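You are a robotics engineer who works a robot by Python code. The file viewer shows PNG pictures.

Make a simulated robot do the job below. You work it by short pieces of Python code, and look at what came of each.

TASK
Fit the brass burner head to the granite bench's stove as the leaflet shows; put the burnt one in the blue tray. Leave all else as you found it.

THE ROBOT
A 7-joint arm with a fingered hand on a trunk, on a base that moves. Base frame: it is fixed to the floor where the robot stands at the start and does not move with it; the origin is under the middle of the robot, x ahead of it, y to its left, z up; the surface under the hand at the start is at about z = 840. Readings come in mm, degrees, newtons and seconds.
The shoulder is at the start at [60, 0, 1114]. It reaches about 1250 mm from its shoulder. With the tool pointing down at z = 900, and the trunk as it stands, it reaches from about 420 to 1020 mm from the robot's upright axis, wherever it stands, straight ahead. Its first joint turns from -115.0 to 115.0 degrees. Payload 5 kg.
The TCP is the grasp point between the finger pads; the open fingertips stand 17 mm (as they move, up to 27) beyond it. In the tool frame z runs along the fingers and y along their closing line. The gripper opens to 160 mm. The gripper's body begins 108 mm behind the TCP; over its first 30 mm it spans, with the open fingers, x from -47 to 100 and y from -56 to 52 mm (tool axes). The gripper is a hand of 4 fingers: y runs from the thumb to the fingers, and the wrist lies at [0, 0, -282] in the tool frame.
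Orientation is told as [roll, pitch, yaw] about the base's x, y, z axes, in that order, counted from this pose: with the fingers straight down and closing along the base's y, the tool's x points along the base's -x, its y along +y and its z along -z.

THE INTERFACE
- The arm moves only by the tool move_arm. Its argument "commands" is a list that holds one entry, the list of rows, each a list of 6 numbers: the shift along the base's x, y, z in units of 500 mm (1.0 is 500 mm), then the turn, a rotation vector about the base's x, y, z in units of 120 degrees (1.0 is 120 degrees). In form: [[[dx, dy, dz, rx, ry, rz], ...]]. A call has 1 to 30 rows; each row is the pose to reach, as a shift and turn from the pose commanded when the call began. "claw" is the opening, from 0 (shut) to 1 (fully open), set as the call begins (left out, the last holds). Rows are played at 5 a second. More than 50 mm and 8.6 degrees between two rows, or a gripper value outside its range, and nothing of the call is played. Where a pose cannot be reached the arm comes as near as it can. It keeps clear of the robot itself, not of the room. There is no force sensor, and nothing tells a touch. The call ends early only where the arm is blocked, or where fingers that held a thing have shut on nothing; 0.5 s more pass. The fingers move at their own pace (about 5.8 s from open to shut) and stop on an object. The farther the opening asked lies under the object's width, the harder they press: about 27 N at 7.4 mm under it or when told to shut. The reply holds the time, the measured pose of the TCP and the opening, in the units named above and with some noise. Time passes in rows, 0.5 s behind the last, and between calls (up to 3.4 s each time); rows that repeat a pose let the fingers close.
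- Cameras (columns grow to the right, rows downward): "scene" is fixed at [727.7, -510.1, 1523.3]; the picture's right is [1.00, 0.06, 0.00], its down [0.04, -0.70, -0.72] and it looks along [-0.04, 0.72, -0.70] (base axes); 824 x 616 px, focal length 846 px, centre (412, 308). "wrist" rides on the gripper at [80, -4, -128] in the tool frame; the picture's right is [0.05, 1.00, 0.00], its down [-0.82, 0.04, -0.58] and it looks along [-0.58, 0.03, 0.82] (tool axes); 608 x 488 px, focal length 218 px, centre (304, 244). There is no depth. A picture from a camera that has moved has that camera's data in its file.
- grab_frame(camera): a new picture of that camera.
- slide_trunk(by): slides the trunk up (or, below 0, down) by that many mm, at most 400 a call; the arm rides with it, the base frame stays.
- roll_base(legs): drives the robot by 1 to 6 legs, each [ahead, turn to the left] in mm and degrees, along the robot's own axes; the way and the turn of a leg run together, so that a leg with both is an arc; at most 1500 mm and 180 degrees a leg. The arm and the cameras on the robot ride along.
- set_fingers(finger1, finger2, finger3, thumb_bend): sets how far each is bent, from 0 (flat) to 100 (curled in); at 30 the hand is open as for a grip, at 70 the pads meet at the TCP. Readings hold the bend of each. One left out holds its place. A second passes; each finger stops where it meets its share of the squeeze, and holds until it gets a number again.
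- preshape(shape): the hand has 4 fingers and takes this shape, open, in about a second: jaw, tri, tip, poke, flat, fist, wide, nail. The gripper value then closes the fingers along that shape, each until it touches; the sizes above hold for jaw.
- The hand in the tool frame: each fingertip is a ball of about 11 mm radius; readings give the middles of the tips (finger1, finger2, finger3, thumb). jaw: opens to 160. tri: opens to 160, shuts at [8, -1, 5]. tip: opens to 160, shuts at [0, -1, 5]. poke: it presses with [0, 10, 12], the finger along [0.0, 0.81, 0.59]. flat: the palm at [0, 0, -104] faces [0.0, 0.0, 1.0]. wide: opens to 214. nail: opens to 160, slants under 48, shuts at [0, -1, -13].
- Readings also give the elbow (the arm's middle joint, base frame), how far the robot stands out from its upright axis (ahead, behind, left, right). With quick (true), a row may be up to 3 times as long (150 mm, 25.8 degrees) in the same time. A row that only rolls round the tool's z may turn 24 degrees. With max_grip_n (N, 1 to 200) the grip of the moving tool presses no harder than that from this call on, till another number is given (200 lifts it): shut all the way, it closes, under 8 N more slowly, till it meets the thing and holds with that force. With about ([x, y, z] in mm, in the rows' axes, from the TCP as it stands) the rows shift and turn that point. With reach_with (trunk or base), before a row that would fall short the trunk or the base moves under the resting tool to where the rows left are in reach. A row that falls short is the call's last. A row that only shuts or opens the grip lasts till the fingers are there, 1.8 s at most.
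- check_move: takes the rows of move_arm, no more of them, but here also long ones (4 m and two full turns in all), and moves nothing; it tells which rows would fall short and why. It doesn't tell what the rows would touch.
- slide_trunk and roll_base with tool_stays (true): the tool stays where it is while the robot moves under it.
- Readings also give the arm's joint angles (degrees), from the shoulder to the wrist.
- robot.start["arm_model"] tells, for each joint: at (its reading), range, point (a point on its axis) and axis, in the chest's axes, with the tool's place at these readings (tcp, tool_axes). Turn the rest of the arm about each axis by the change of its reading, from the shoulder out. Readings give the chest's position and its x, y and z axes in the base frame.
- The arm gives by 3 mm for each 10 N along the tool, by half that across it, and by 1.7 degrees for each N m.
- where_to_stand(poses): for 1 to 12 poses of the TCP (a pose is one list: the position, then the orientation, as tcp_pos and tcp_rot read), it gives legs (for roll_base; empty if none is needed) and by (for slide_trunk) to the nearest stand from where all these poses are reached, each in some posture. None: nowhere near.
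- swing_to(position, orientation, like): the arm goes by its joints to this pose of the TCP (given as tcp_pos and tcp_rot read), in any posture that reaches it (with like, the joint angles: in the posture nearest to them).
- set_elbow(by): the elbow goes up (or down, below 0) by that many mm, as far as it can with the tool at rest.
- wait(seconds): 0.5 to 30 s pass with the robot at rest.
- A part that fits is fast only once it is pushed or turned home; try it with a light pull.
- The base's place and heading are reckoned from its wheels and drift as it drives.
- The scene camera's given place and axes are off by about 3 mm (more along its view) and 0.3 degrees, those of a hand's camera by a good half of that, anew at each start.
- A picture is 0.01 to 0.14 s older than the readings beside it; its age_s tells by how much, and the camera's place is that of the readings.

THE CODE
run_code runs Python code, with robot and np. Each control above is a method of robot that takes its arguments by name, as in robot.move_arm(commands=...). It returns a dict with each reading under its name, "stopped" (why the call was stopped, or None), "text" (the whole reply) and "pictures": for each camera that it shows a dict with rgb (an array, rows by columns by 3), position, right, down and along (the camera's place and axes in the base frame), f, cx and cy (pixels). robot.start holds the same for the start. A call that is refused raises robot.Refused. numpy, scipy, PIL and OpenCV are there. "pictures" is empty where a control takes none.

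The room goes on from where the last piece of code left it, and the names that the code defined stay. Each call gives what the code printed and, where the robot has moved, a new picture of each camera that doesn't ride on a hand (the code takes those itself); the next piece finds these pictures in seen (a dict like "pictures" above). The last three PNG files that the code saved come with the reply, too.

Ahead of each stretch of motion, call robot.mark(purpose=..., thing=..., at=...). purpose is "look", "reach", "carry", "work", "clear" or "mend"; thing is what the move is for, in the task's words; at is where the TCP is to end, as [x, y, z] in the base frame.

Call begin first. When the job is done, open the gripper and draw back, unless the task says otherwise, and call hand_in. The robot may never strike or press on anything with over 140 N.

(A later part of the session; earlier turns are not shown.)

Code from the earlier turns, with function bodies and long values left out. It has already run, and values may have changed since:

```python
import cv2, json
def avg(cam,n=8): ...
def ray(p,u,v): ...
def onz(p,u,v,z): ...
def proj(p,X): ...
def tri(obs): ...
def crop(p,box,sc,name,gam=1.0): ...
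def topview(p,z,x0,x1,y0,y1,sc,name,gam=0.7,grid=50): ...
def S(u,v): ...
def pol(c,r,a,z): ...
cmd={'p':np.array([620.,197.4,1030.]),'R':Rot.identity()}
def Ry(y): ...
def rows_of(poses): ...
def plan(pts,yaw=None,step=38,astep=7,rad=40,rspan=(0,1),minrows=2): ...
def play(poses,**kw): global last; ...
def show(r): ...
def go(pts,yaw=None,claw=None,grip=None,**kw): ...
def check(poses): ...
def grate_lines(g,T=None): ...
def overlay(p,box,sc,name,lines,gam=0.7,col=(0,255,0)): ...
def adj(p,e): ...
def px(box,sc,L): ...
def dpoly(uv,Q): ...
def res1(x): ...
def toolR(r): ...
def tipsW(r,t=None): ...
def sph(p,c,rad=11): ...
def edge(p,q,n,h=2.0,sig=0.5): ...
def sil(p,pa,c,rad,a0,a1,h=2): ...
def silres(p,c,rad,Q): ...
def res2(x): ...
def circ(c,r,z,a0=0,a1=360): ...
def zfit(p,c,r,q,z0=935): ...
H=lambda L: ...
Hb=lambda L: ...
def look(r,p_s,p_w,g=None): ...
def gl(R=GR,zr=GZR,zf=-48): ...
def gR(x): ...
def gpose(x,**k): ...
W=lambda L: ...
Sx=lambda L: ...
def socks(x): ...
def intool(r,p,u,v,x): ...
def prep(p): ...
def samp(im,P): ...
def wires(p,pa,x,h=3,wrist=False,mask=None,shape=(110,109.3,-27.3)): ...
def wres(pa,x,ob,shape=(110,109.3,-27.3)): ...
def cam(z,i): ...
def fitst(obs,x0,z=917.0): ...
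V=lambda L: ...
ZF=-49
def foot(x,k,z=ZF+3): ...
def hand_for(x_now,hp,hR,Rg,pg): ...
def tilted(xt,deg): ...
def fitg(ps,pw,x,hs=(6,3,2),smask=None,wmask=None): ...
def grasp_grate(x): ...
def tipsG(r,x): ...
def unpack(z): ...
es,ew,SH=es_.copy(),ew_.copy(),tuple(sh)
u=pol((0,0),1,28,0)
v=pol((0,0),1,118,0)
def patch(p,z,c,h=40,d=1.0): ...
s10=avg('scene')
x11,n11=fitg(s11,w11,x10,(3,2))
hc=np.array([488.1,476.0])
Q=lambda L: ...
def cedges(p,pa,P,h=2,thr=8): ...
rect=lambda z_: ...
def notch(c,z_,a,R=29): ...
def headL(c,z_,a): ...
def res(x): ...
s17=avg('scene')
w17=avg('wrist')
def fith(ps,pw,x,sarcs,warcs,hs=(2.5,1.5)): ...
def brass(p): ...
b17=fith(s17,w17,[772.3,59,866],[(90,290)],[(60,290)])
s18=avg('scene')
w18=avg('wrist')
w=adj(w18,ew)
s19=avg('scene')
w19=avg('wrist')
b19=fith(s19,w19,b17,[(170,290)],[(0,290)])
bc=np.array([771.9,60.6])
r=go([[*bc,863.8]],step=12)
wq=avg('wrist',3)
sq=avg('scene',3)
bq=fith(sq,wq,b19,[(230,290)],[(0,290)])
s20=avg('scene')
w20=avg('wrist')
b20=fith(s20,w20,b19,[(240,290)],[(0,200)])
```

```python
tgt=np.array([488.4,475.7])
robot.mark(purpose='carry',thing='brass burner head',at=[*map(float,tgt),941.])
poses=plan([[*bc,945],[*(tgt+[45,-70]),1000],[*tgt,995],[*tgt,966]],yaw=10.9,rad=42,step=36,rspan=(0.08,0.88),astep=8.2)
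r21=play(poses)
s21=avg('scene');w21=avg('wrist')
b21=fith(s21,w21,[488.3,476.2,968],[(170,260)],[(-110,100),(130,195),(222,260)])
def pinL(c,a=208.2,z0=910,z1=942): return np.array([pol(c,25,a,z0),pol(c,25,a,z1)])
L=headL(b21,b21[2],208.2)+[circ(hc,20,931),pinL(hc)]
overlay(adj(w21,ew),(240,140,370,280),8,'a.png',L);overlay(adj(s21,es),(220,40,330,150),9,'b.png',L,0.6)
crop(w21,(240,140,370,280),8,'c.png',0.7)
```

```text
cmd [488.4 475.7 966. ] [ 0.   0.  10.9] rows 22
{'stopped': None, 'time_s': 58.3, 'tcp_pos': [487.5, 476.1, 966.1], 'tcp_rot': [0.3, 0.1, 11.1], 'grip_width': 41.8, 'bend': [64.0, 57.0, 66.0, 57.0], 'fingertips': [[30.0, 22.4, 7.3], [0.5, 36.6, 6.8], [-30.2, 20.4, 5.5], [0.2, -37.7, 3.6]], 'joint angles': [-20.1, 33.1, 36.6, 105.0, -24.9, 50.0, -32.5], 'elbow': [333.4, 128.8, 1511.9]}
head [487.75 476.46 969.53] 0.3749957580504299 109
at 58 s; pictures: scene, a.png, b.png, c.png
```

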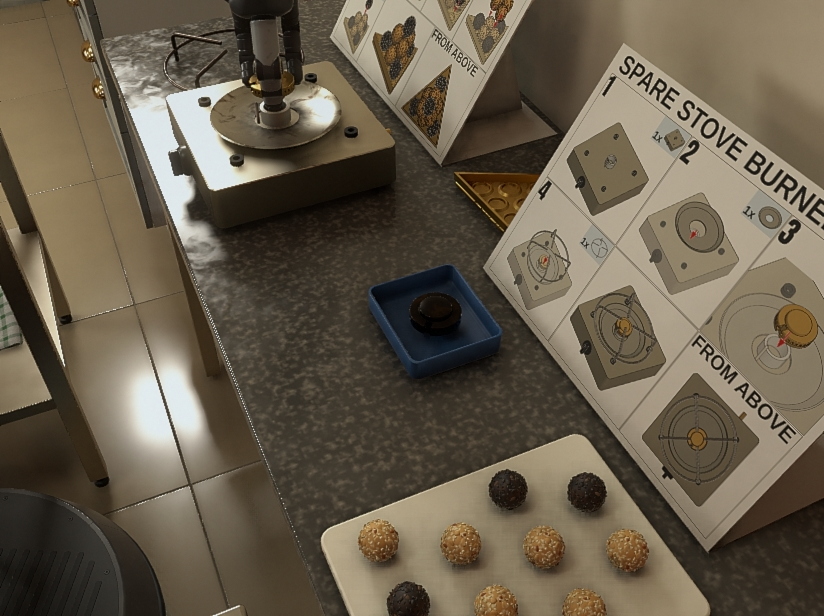

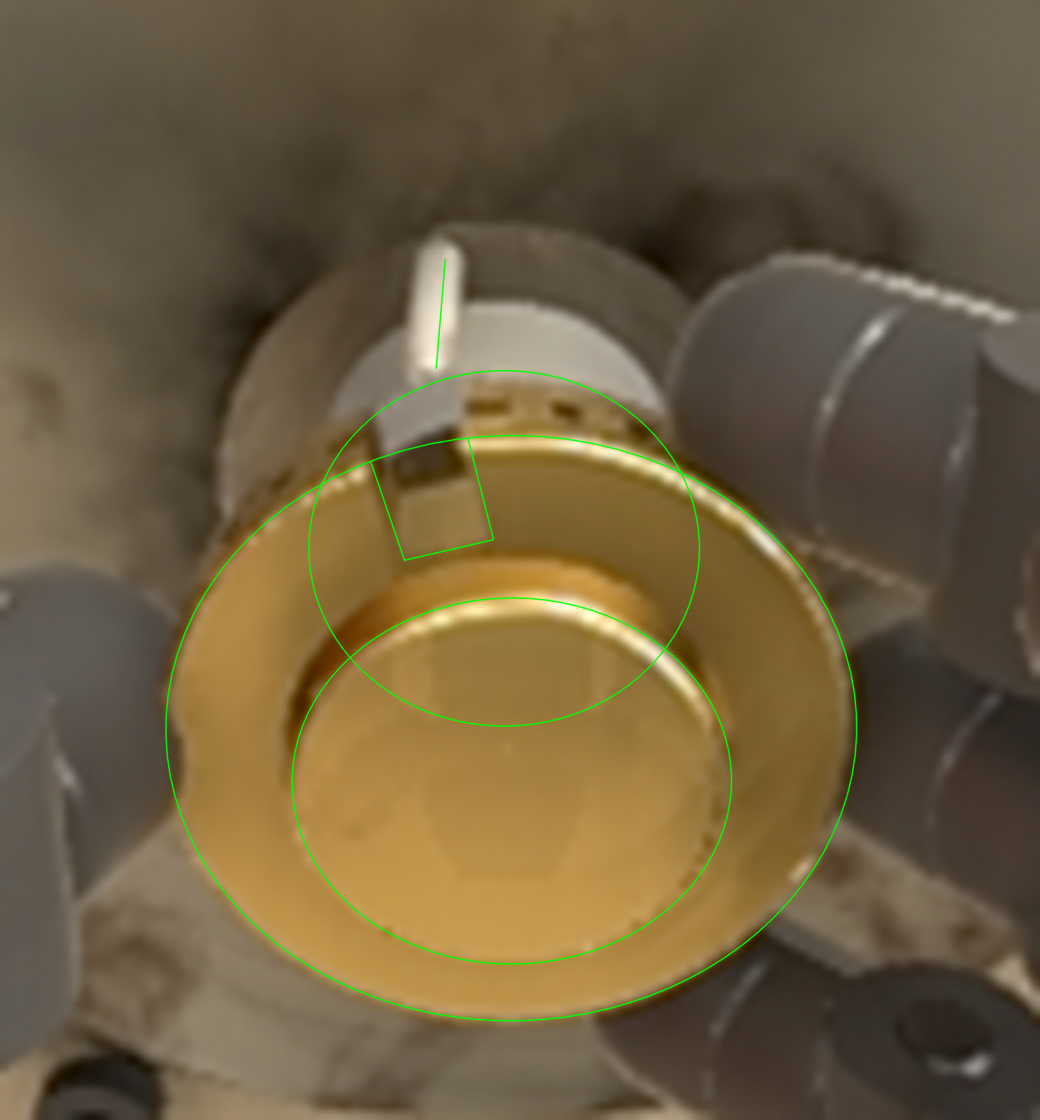

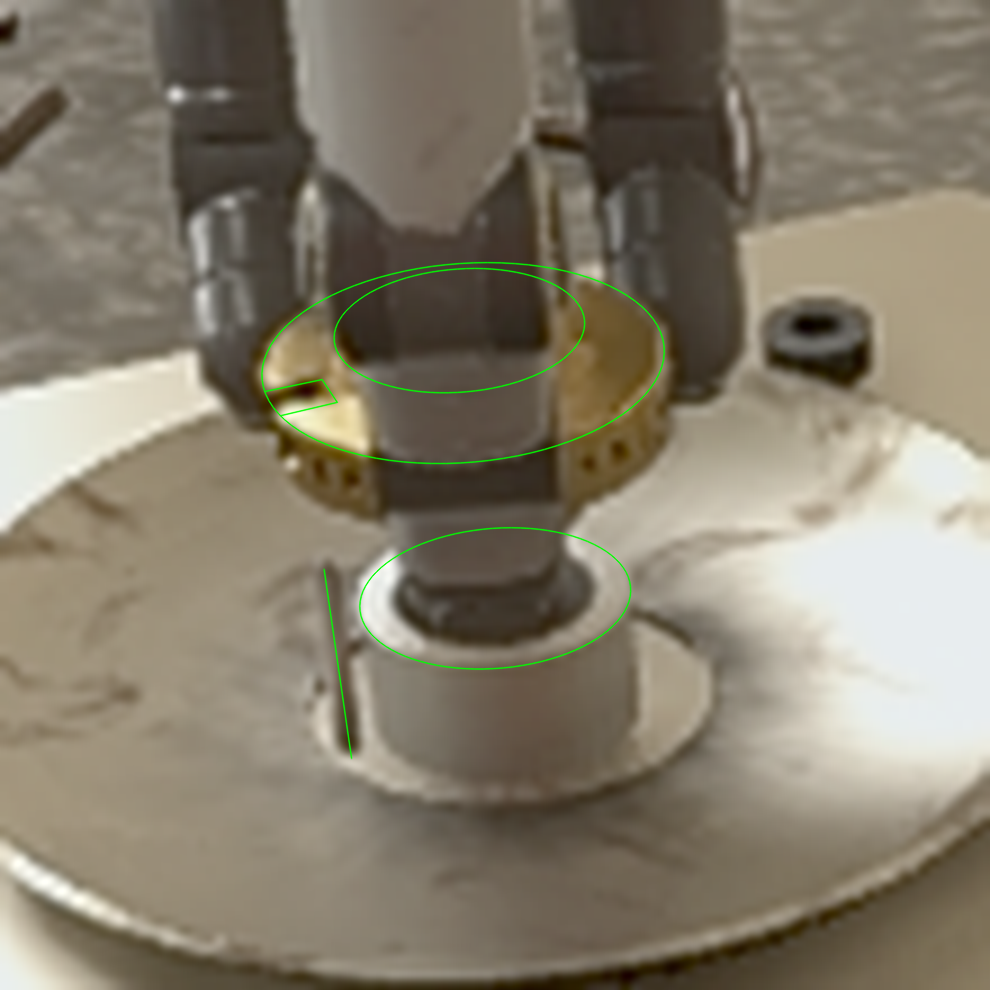

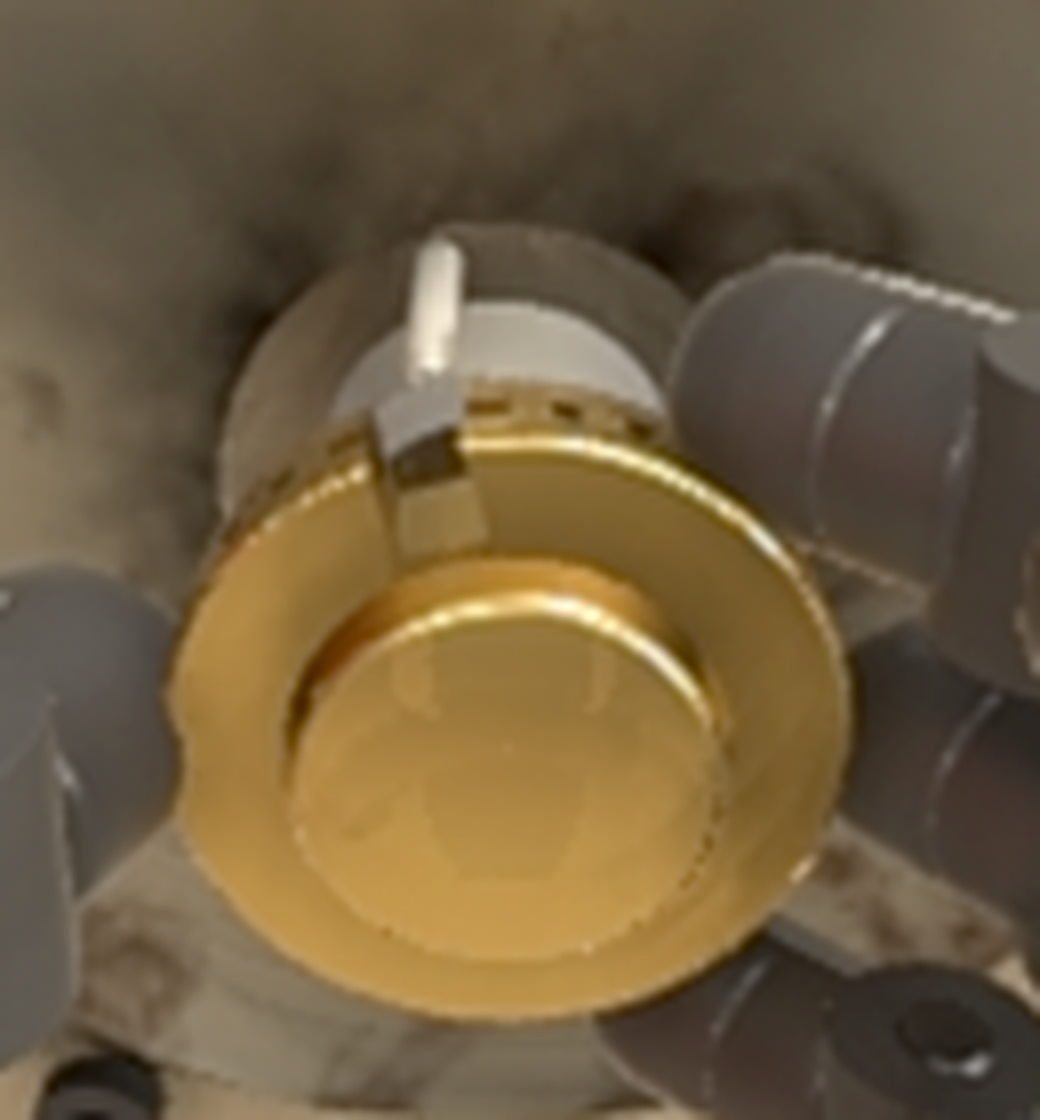

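```python
tgt=np.array([488.9,474.9])
robot.mark(purpose='work',thing='brass burner head',at=[*map(float,tgt),940.])
r22=play([(np.r_[tgt,z_],cmd['R']) for z_ in (962,957,953,950,947,944,942,940.5)])
s22=avg('scene');w22=avg('wrist')
b22=fith(s22,w22,[488.3,475.6,r22['tcp_pos'][2]+2],[(170,230)],[(-110,100),(130,195),(222,260)])
L=headL(hc,943,208.2)
overlay(adj(w22,ew),(240,140,370,280),8,'a.png',L);overlay(adj(s22,es),(220,40,330,150),9,'b.png',L,0.6)
```

```text
cmd [488.9 474.9 940.5] [ 0.   0.  10.9] rows 8
{'stopped': None, 'time_s': 60.2, 'tcp_pos': [489.1, 475.3, 941.8], 'tcp_rot': [0.3, 0.1, 11.1], 'grip_width': 41.8, 'bend': [64.0, 57.0, 66.0, 57.0], 'fingertips': [[30.0, 22.4, 7.3], [0.5, 36.6, 6.8], [-30.2, 20.4, 5.5], [0.2, -37.7, 3.6]], 'joint angles': [-21.0, 34.9, 35.4, 105.9, -26.3, 47.5, -31.5], 'elbow': [347.9, 136.0, 1506.5]}
head [487.79 475.74 943.09] 0.3333801699328163 109
at 60 s; pictures: scene, a.png, b.png
```

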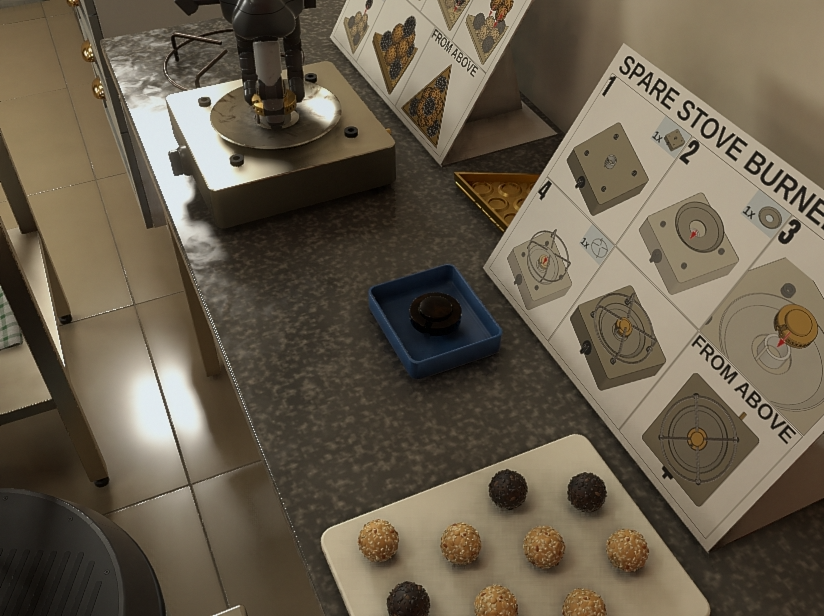

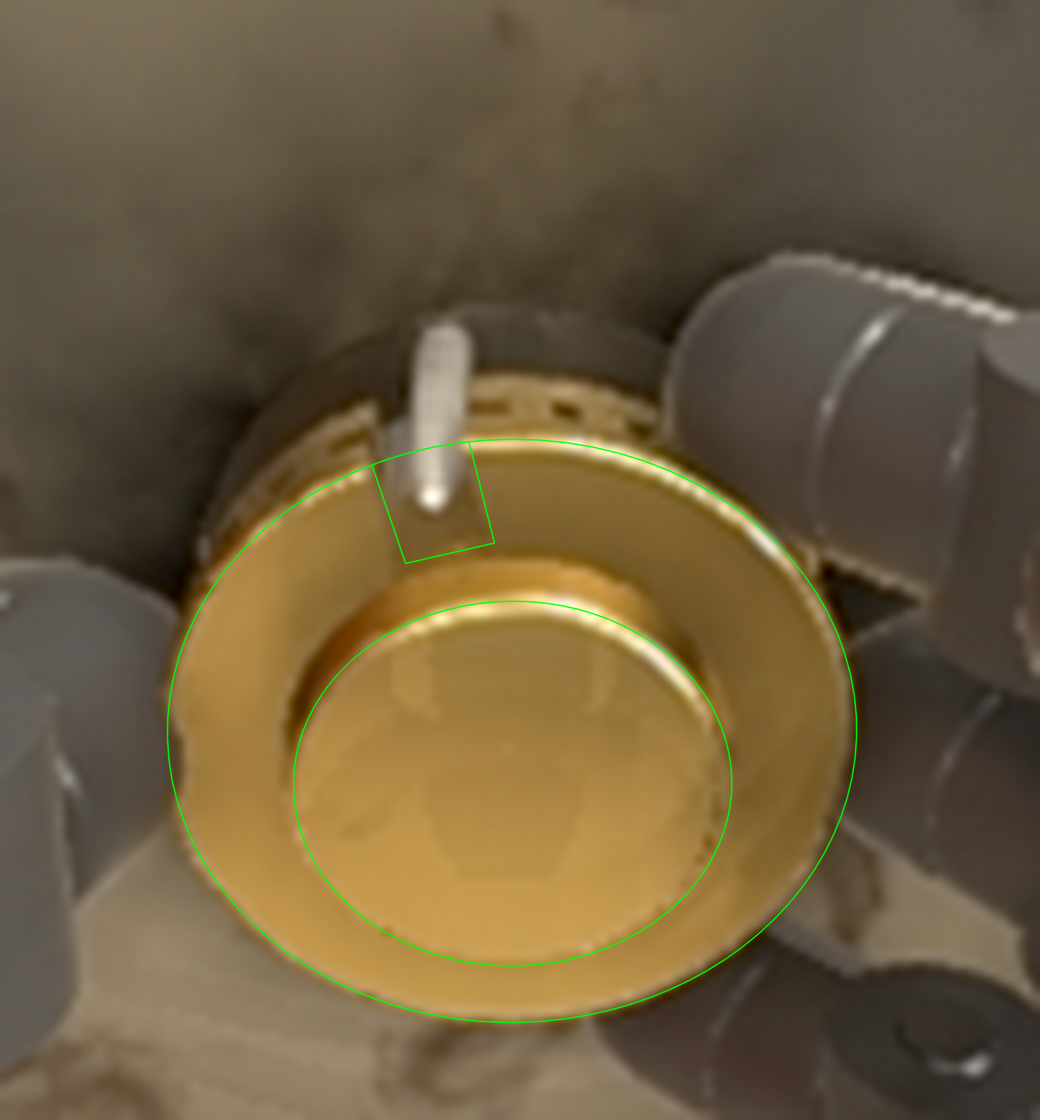

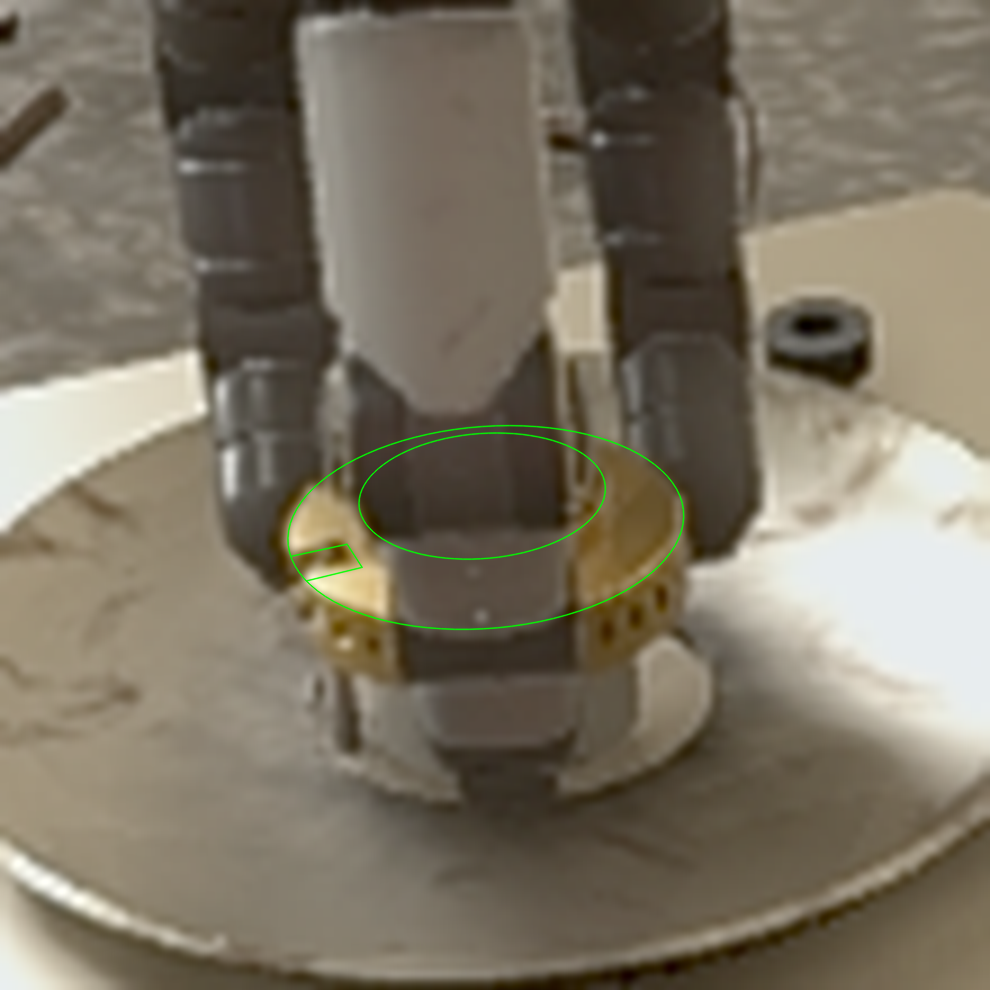

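```python
robot.mark(purpose='work',thing='brass burner head',at=[*map(float,tgt),940.])
r23=play([(np.r_[tgt,z_],cmd['R']) for z_ in (938,935.5)])
s23=avg('scene');w23=avg('wrist')
b23=fith(s23,w23,b22,[(170,230)],[(-110,100),(130,195),(222,260)])
def shift(a,b,box):
    f=lambda p:cv2.GaussianBlur(p['rgb'][box[1]:box[3],box[0]:box[2]].mean(-1).astype(np.float32),(0,0),.7)
    M=np.eye(2,3,dtype=np.float32);c,M=cv2.findTransformECC(f(a),f(b),M,cv2.MOTION_TRANSLATION,(3,100,1e-6),None,1);return M[:,2],round(c,3)
print('head',shift(s22,s23,(283,92,298,116)),'hand',shift(s22,s23,(245,20,305,60)),'socket',shift(s22,s23,(226,150,248,170)))
crop(w23,(240,140,370,280),8,'a.png',.7);crop(s23,(220,40,330,150),9,'b.png',0.6)
```

```text
cmd [488.9 474.9 935.5] [ 0.   0.  10.9] rows 2
{'stopped': None, 'time_s': 60.8, 'tcp_pos': [488.7, 476.0, 939.3], 'tcp_rot': [0.4, 0.0, 11.1], 'grip_width': 42.1, 'bend': [65.0, 57.0, 66.0, 57.0], 'fingertips': [[30.7, 20.8, 6.1], [0.5, 36.6, 6.8], [-29.5, 20.1, 5.1], [0.2, -37.7, 3.6]], 'joint angles': [-21.0, 35.0, 35.3, 105.9, -26.4, 47.3, -31.5], 'elbow': [347.9, 136.0, 1506.5]}
head [488.22 476.13 942.48] 0.3381937400166159 110
head (array([0.18, 0.24], dtype=float32), 0.944) hand (array([0.09, 0.51], dtype=float32), 0.994) socket (array([-0., -0.], dtype=float32), 1.0)
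at 61 s; pictures: scene, a.png, b.png
```

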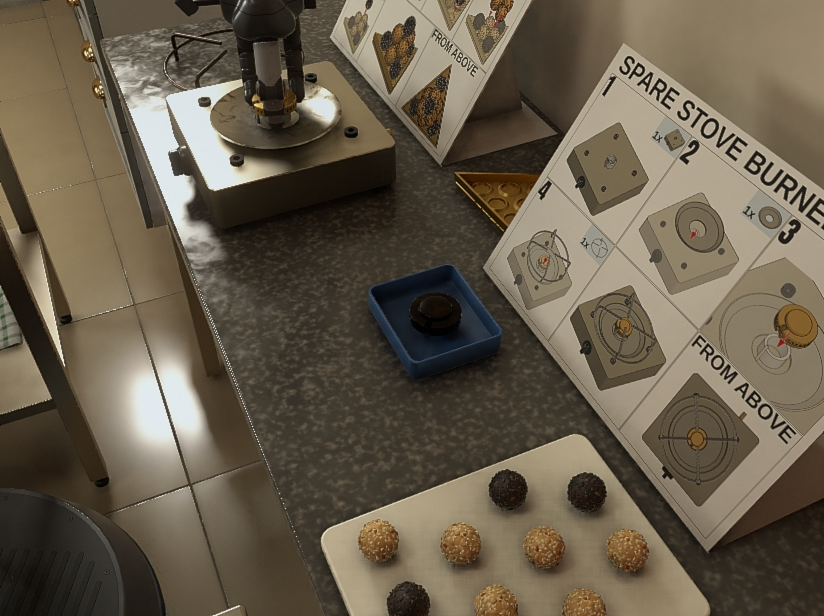

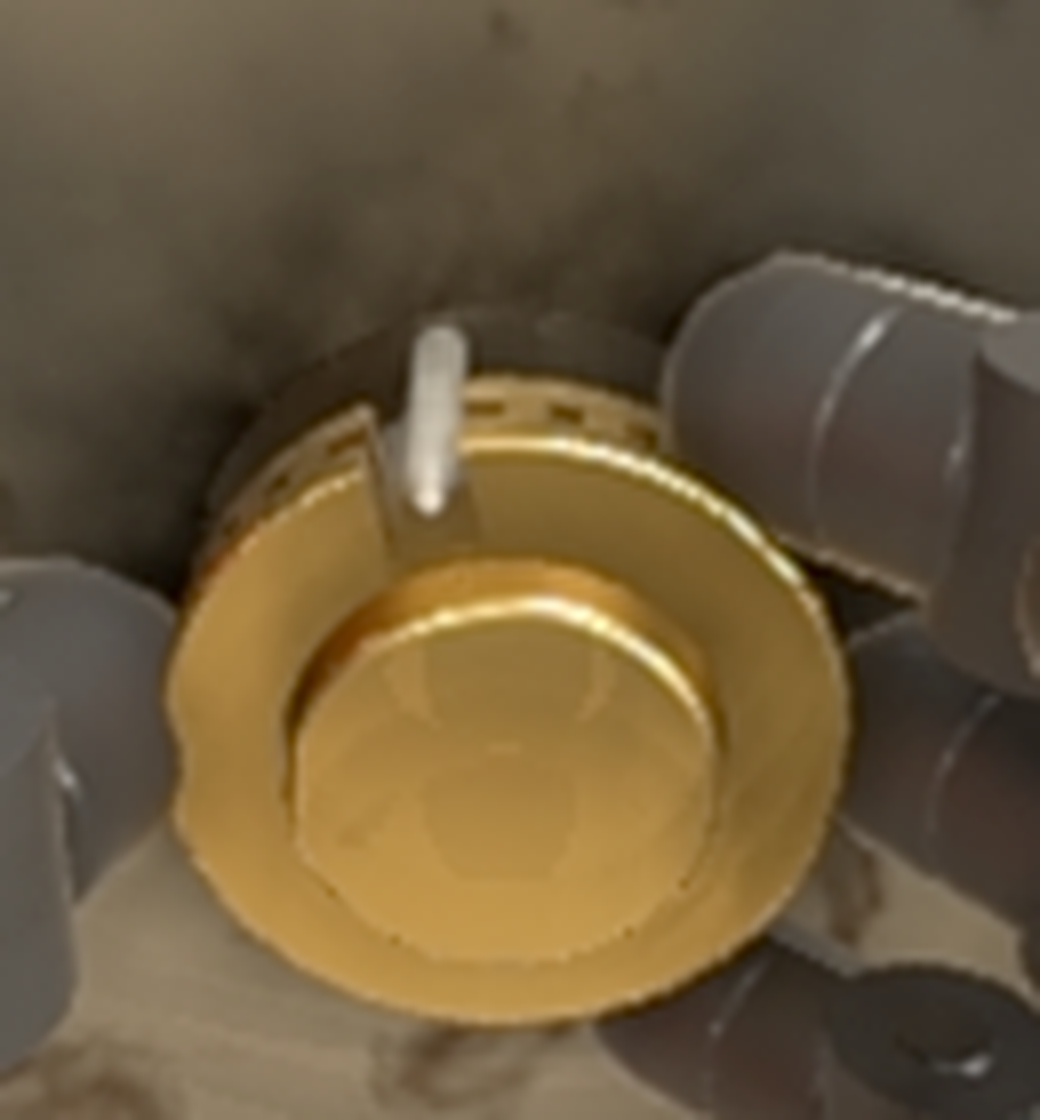

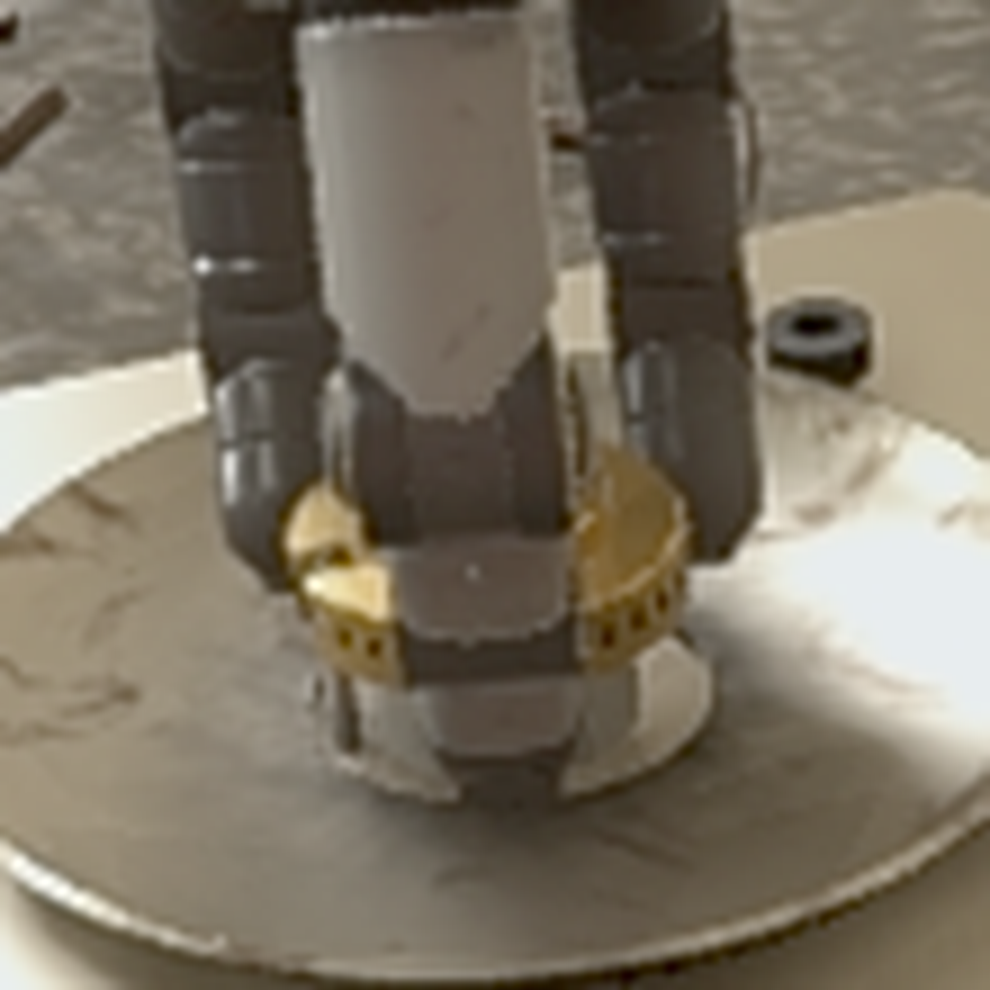

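```python
robot.mark(purpose='clear',thing='brass burner head',at=[*map(float,tgt),1000.])
r=play([(cmd['p'],cmd['R'])],claw=0.44)
gp2,gR2=grasp_grate(np.r_[x11[:2],890.0,0,0,x11[5]]);gp2=gp2-0.6*u
robot.mark(purpose='reach',thing='pan support of the stove',at=[float(a) for a in gp2])
if r['grip_width']>62:
    r24=go([[*tgt,1005],[*gp2[:2],1000],gp2+[0,0,26]],yaw=gR2,rad=32,step=32,rspan=(0.1,0.88),astep=8.2,claw=0.70)
s24=avg('scene');w24=avg('wrist')
x24,n24=fitg(s24,w24,x11);print(tipsG(r24,x24))
overlay(adj(w24,ew+n24),(0,0,608,488),2,'a.png',gpose(x24,zr=SH[2]))
crop(np.hstack([s10['rgb'][70:140,240:315],s24['rgb'][70:140,240:315]]),(0,0,150,70),8,'b.png',.6)
```

```text
cmd [488.9 474.9 935.5] [ 0.   0.  10.9] rows 1
{'stopped': None, 'time_s': 62.5, 'tcp_pos': [488.4, 474.4, 936.1], 'tcp_rot': [0.3, 0.1, 11.1], 'grip_width': 72.4, 'bend': [52.0, 52.0, 53.0, 51.0], 'fingertips': [[30.4, 45.9, 6.2], [-0.5, 47.9, 6.3], [-31.1, 46.8, 6.1], [-0.1, -49.9, 4.7]], 'joint angles': [-21.1, 35.2, 35.2, 106.0, -26.5, 47.1, -31.3], 'elbow': [345.4, 139.1, 1500.3]}
cmd [311.39 689.29 905.47] [ 15.8   -0.   -61.93] rows 17
{'stopped': None, 'time_s': 66.4, 'tcp_pos': [312.2, 688.7, 905.4], 'tcp_rot': [15.8, 0.0, -61.9], 'grip_width': 108.8, 'bend': [42.0, 42.0, 42.0, 43.0], 'fingertips': [[29.8, 65.4, 5.8], [0.3, 65.8, 7.6], [-30.0, 65.9, 6.0], [-0.1, -68.9, 4.3]], 'joint angles': [-66.7, 37.4, 10.3, 100.4, -31.1, 35.5, 70.6], 'elbow': [185.3, 312.5, 1485.3]}
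grate [ 371.97  721.98  889.57    0.04    0.05 -106.99] n [ 0.07 -0.06  0.1   0.01  0.02  0.01] 150 152 0.7
[[  28.59   -3.93   28.06]
 [  -0.91   -3.01   26.43]
 [ -31.21   -3.31   28.  ]
 [  -1.51 -133.52   -7.07]]
at 66 s; pictures: scene, a.png, b.png
```

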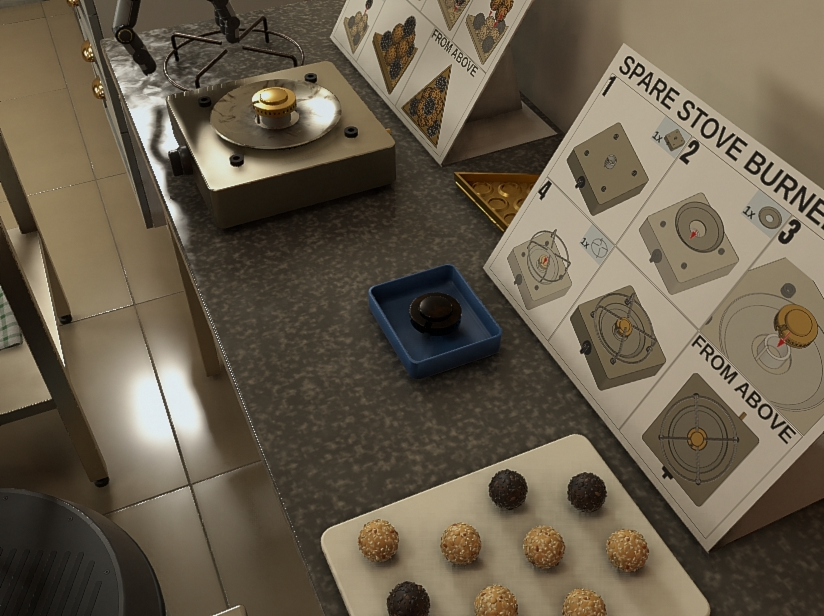

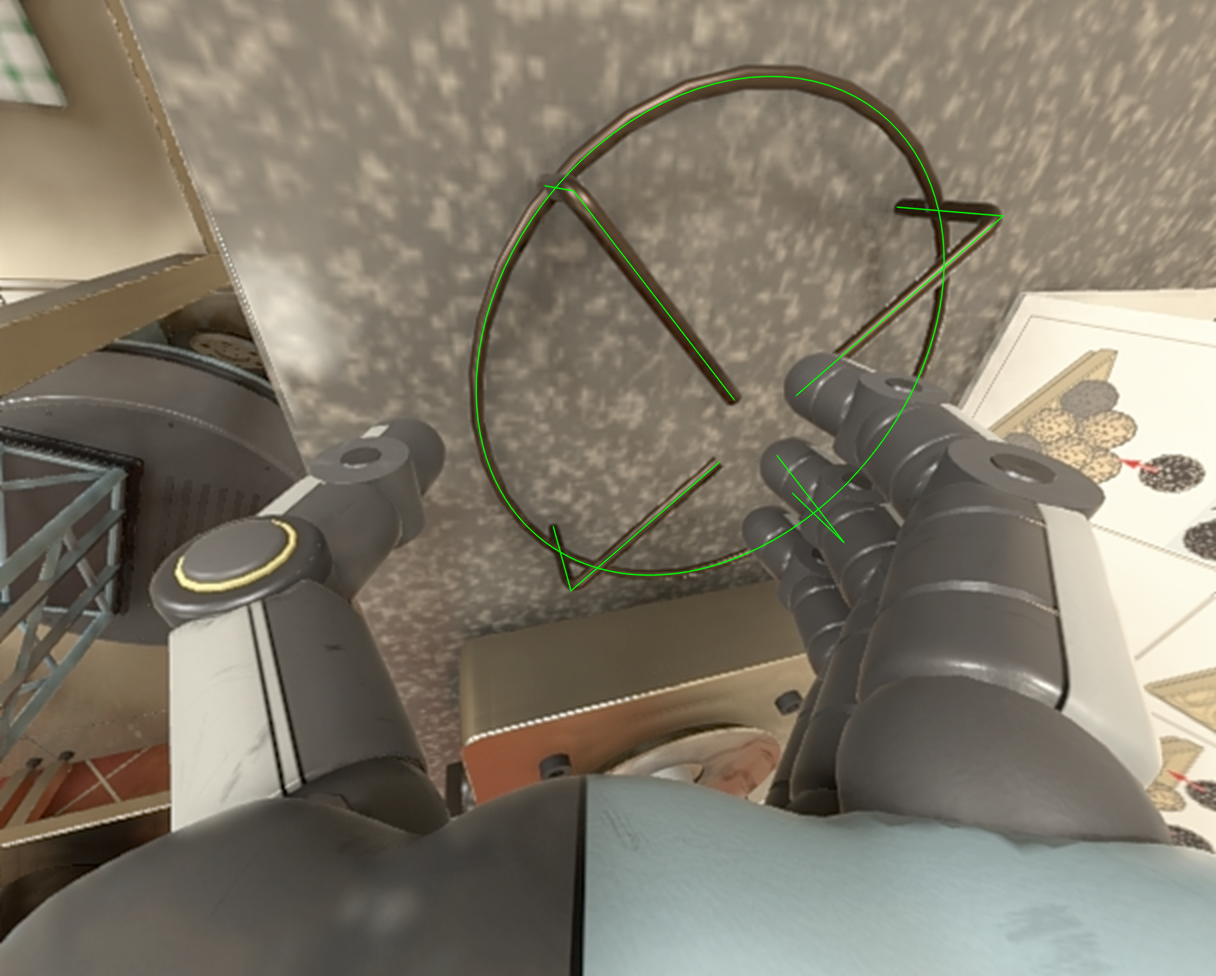

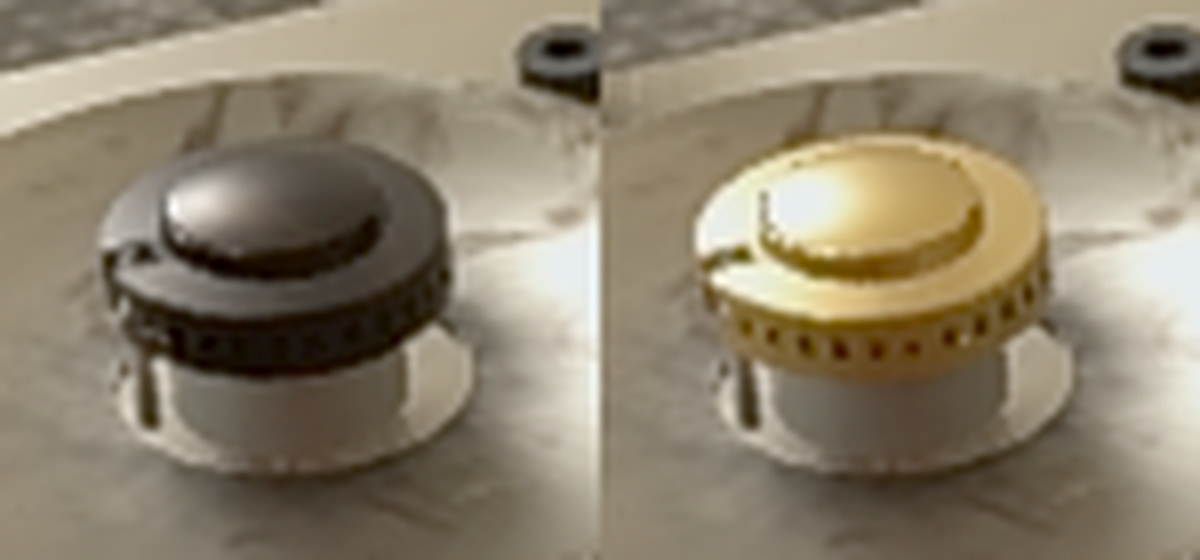

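```python
gp2=gp2+0.7*v-0.2*u
robot.mark(purpose='reach',thing='pan support of the stove',at=[float(a) for a in gp2])
r=play([(gp2+[0,0,z_],gR2) for z_ in (19,9,2,0)])
xq,_=fitg(avg('scene',3),avg('wrist',3),x24,(3,2));print(tipsG(r,xq))
if r['stopped'] is None and np.linalg.norm(xq[:3]-x24[:3])<2.5:
    r25=robot.set_fingers(finger1=53,finger3=53,thumb_bend=53);show(r25)
s25=avg('scene');w25=avg('wrist')
x25,n25=fitg(s25,w25,x24,(3,2));print(tipsG(r25,x25))
overlay(adj(w25,ew+n25),(100,60,520,380),3,'a.png',gpose(x25,zr=SH[2]))
print('stove shift',shift(s10,s24,(226,150,248,170)),shift(s10,s24,(340,122,364,142)))
```

```text
cmd [310.89 689.81 879.47] [ 15.8    0.   -61.93] rows 4
{'stopped': None, 'time_s': 67.5, 'tcp_pos': [310.5, 690.3, 879.9], 'tcp_rot': [15.8, 0.0, -61.9], 'grip_width': 108.8, 'bend': [42.0, 42.0, 42.0, 43.0], 'fingertips': [[29.8, 65.4, 5.8], [0.3, 65.8, 7.6], [-30.0, 65.9, 6.0], [-0.1, -68.9, 4.3]], 'joint angles': [-67.7, 39.5, 9.0, 100.5, -32.0, 33.3, 72.0], 'elbow': [190.2, 324.7, 1468.4]}
grate [ 371.83  722.9   889.13    0.05    0.12 -106.87] n [ 0.13 -0.04 -1.46 -0.01  0.02  0.03] 145 147 0.77
[[  29.94   -4.93    2.99]
 [   0.44   -4.07    1.37]
 [ -29.86   -4.43    2.94]
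 [   0.1  -134.58  -32.13]]
{'stopped': None, 'time_s': 68.6, 'tcp_pos': [310.7, 691.4, 878.9], 'tcp_rot': [15.3, 0.0, -62.0], 'grip_width': 99.2, 'bend': [48.0, 42.0, 46.0, 48.0], 'fingertips': [[29.7, 54.9, 7.0], [0.3, 65.8, 7.6], [-30.9, 58.1, 7.1], [0.5, -55.0, 5.6]], 'joint angles': [-67.3, 39.5, 9.4, 100.4, -31.6, 33.7, 71.5], 'elbow': [187.1, 324.3, 1470.6]}
grate [ 372.26  722.73  889.26    0.06    0.02 -106.82] n [-0.49 -0.05 -0.53 -0.   -0.02  0.01] 138 145 0.76
[[  30.99  -14.16   -2.63]
 [   1.55   -3.58   -0.33]
 [ -29.62  -11.24   -1.88]
 [   2.13 -120.63  -30.28]]
stove shift (array([-0.07, -0.03], dtype=float32), 0.997) (array([-0.  , -0.01], dtype=float32), 1.0)
at 69 s; pictures: scene, a.png
```

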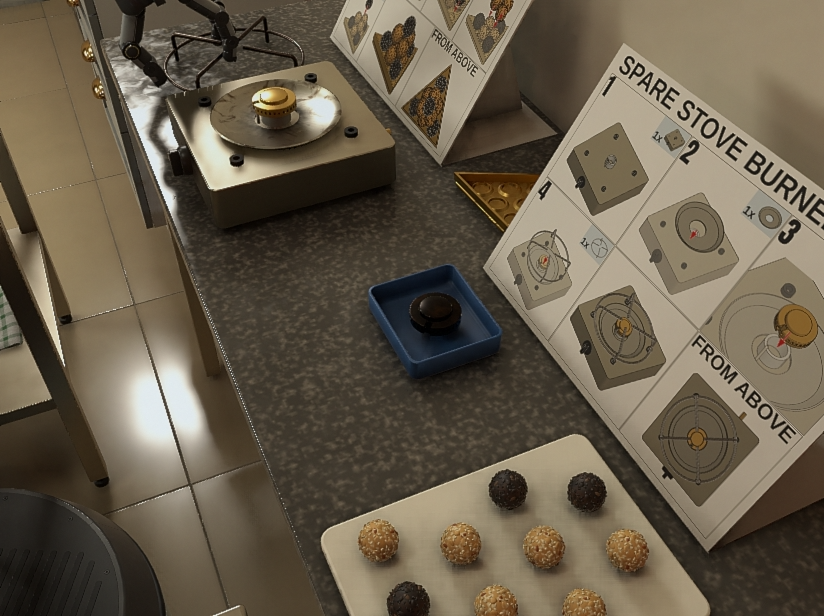

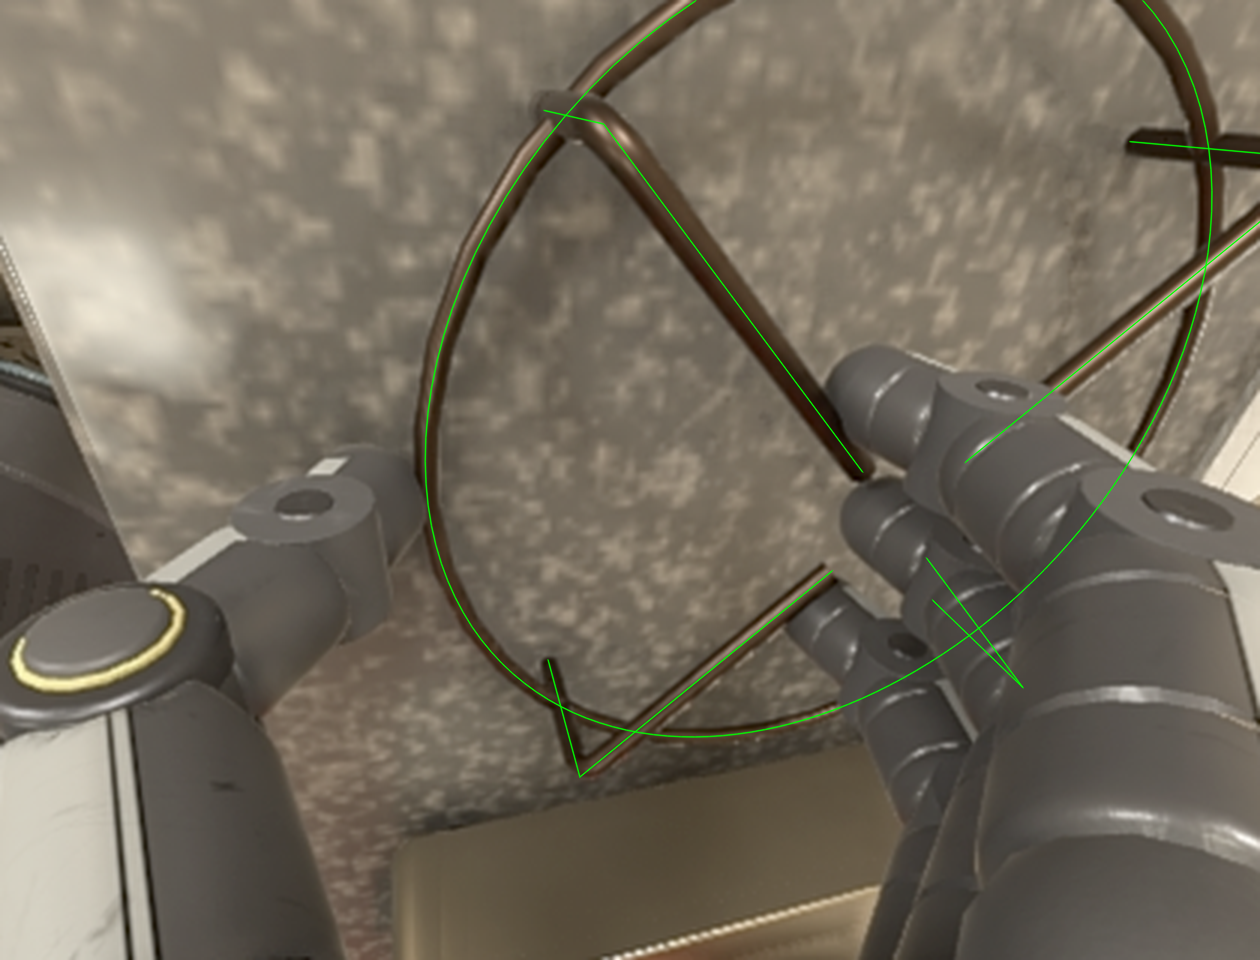

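```python
xt=np.array([487.9,476.0,959.2,0,0,-106.95])
end=gp2+(xt[:3]-x25[:3])
robot.mark(purpose='carry',thing='pan support of the stove',at=[float(a) for a in end])
r26=go([[*gp2[:2],1006],[*end[:2],1006],end+[0,0,16]],step=26,rad=25)
s26=avg('scene');w26=avg('wrist')
x26,n26=fitg(s26,w26,xt+[0,0,16,0,0,0]);print(tipsG(r26,x26))
stv=np.array([487.9,476.0,-106.9,917.6])
for k in range(4): print(foot(x26,k,ZF)-pol(stv[:2],110,stv[2]+90*k,stv[3]))
def socks2(x): return socks(x)+[circ(pol(x[:2],110,x[2]+90*k,0)[:2],4.1,x[3]) for k in range(4)]
overlay(adj(w26,ew+n26),(240,60,500,300),4.5,'a.png',gpose(x26,zr=SH[2])+socks2(stv));overlay(adj(s26,es),(170,30,380,180),5.5,'b.png',socks2(stv))
```

```text
cmd [426.53 443.09 965.41] [ 15.8    0.   -61.93] rows 22
{'stopped': None, 'time_s': 73.7, 'tcp_pos': [425.6, 442.7, 965.0], 'tcp_rot': [15.6, 0.1, -61.8], 'grip_width': 98.8, 'bend': [47.0, 42.0, 46.0, 51.0], 'fingertips': [[30.2, 56.0, 7.8], [0.3, 65.8, 7.6], [-30.0, 58.9, 7.1], [0.7, -53.7, 4.7]], 'joint angles': [-43.6, 17.9, 11.4, 125.1, -24.5, 25.1, 47.2], 'elbow': [192.8, 141.0, 1574.4]}
grate [ 490.79  476.38  975.83    0.98    0.13 -106.41] n [ 0.76 -0.09 -1.17 -0.1   0.04 -0.01] 175 146 0.67
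[[  31.43  -17.12   -3.23]
 [   1.46   -7.94   -0.46]
 [ -28.79  -14.93   -1.88]
 [   2.71 -123.81  -29.8 ]]
[3.69 0.96 7.5 ]
[3.05 2.13 8.47]
[ 1.87  1.47 10.98]
[ 2.51  0.3  10.01]
at 74 s; pictures: scene, a.png, b.png
```

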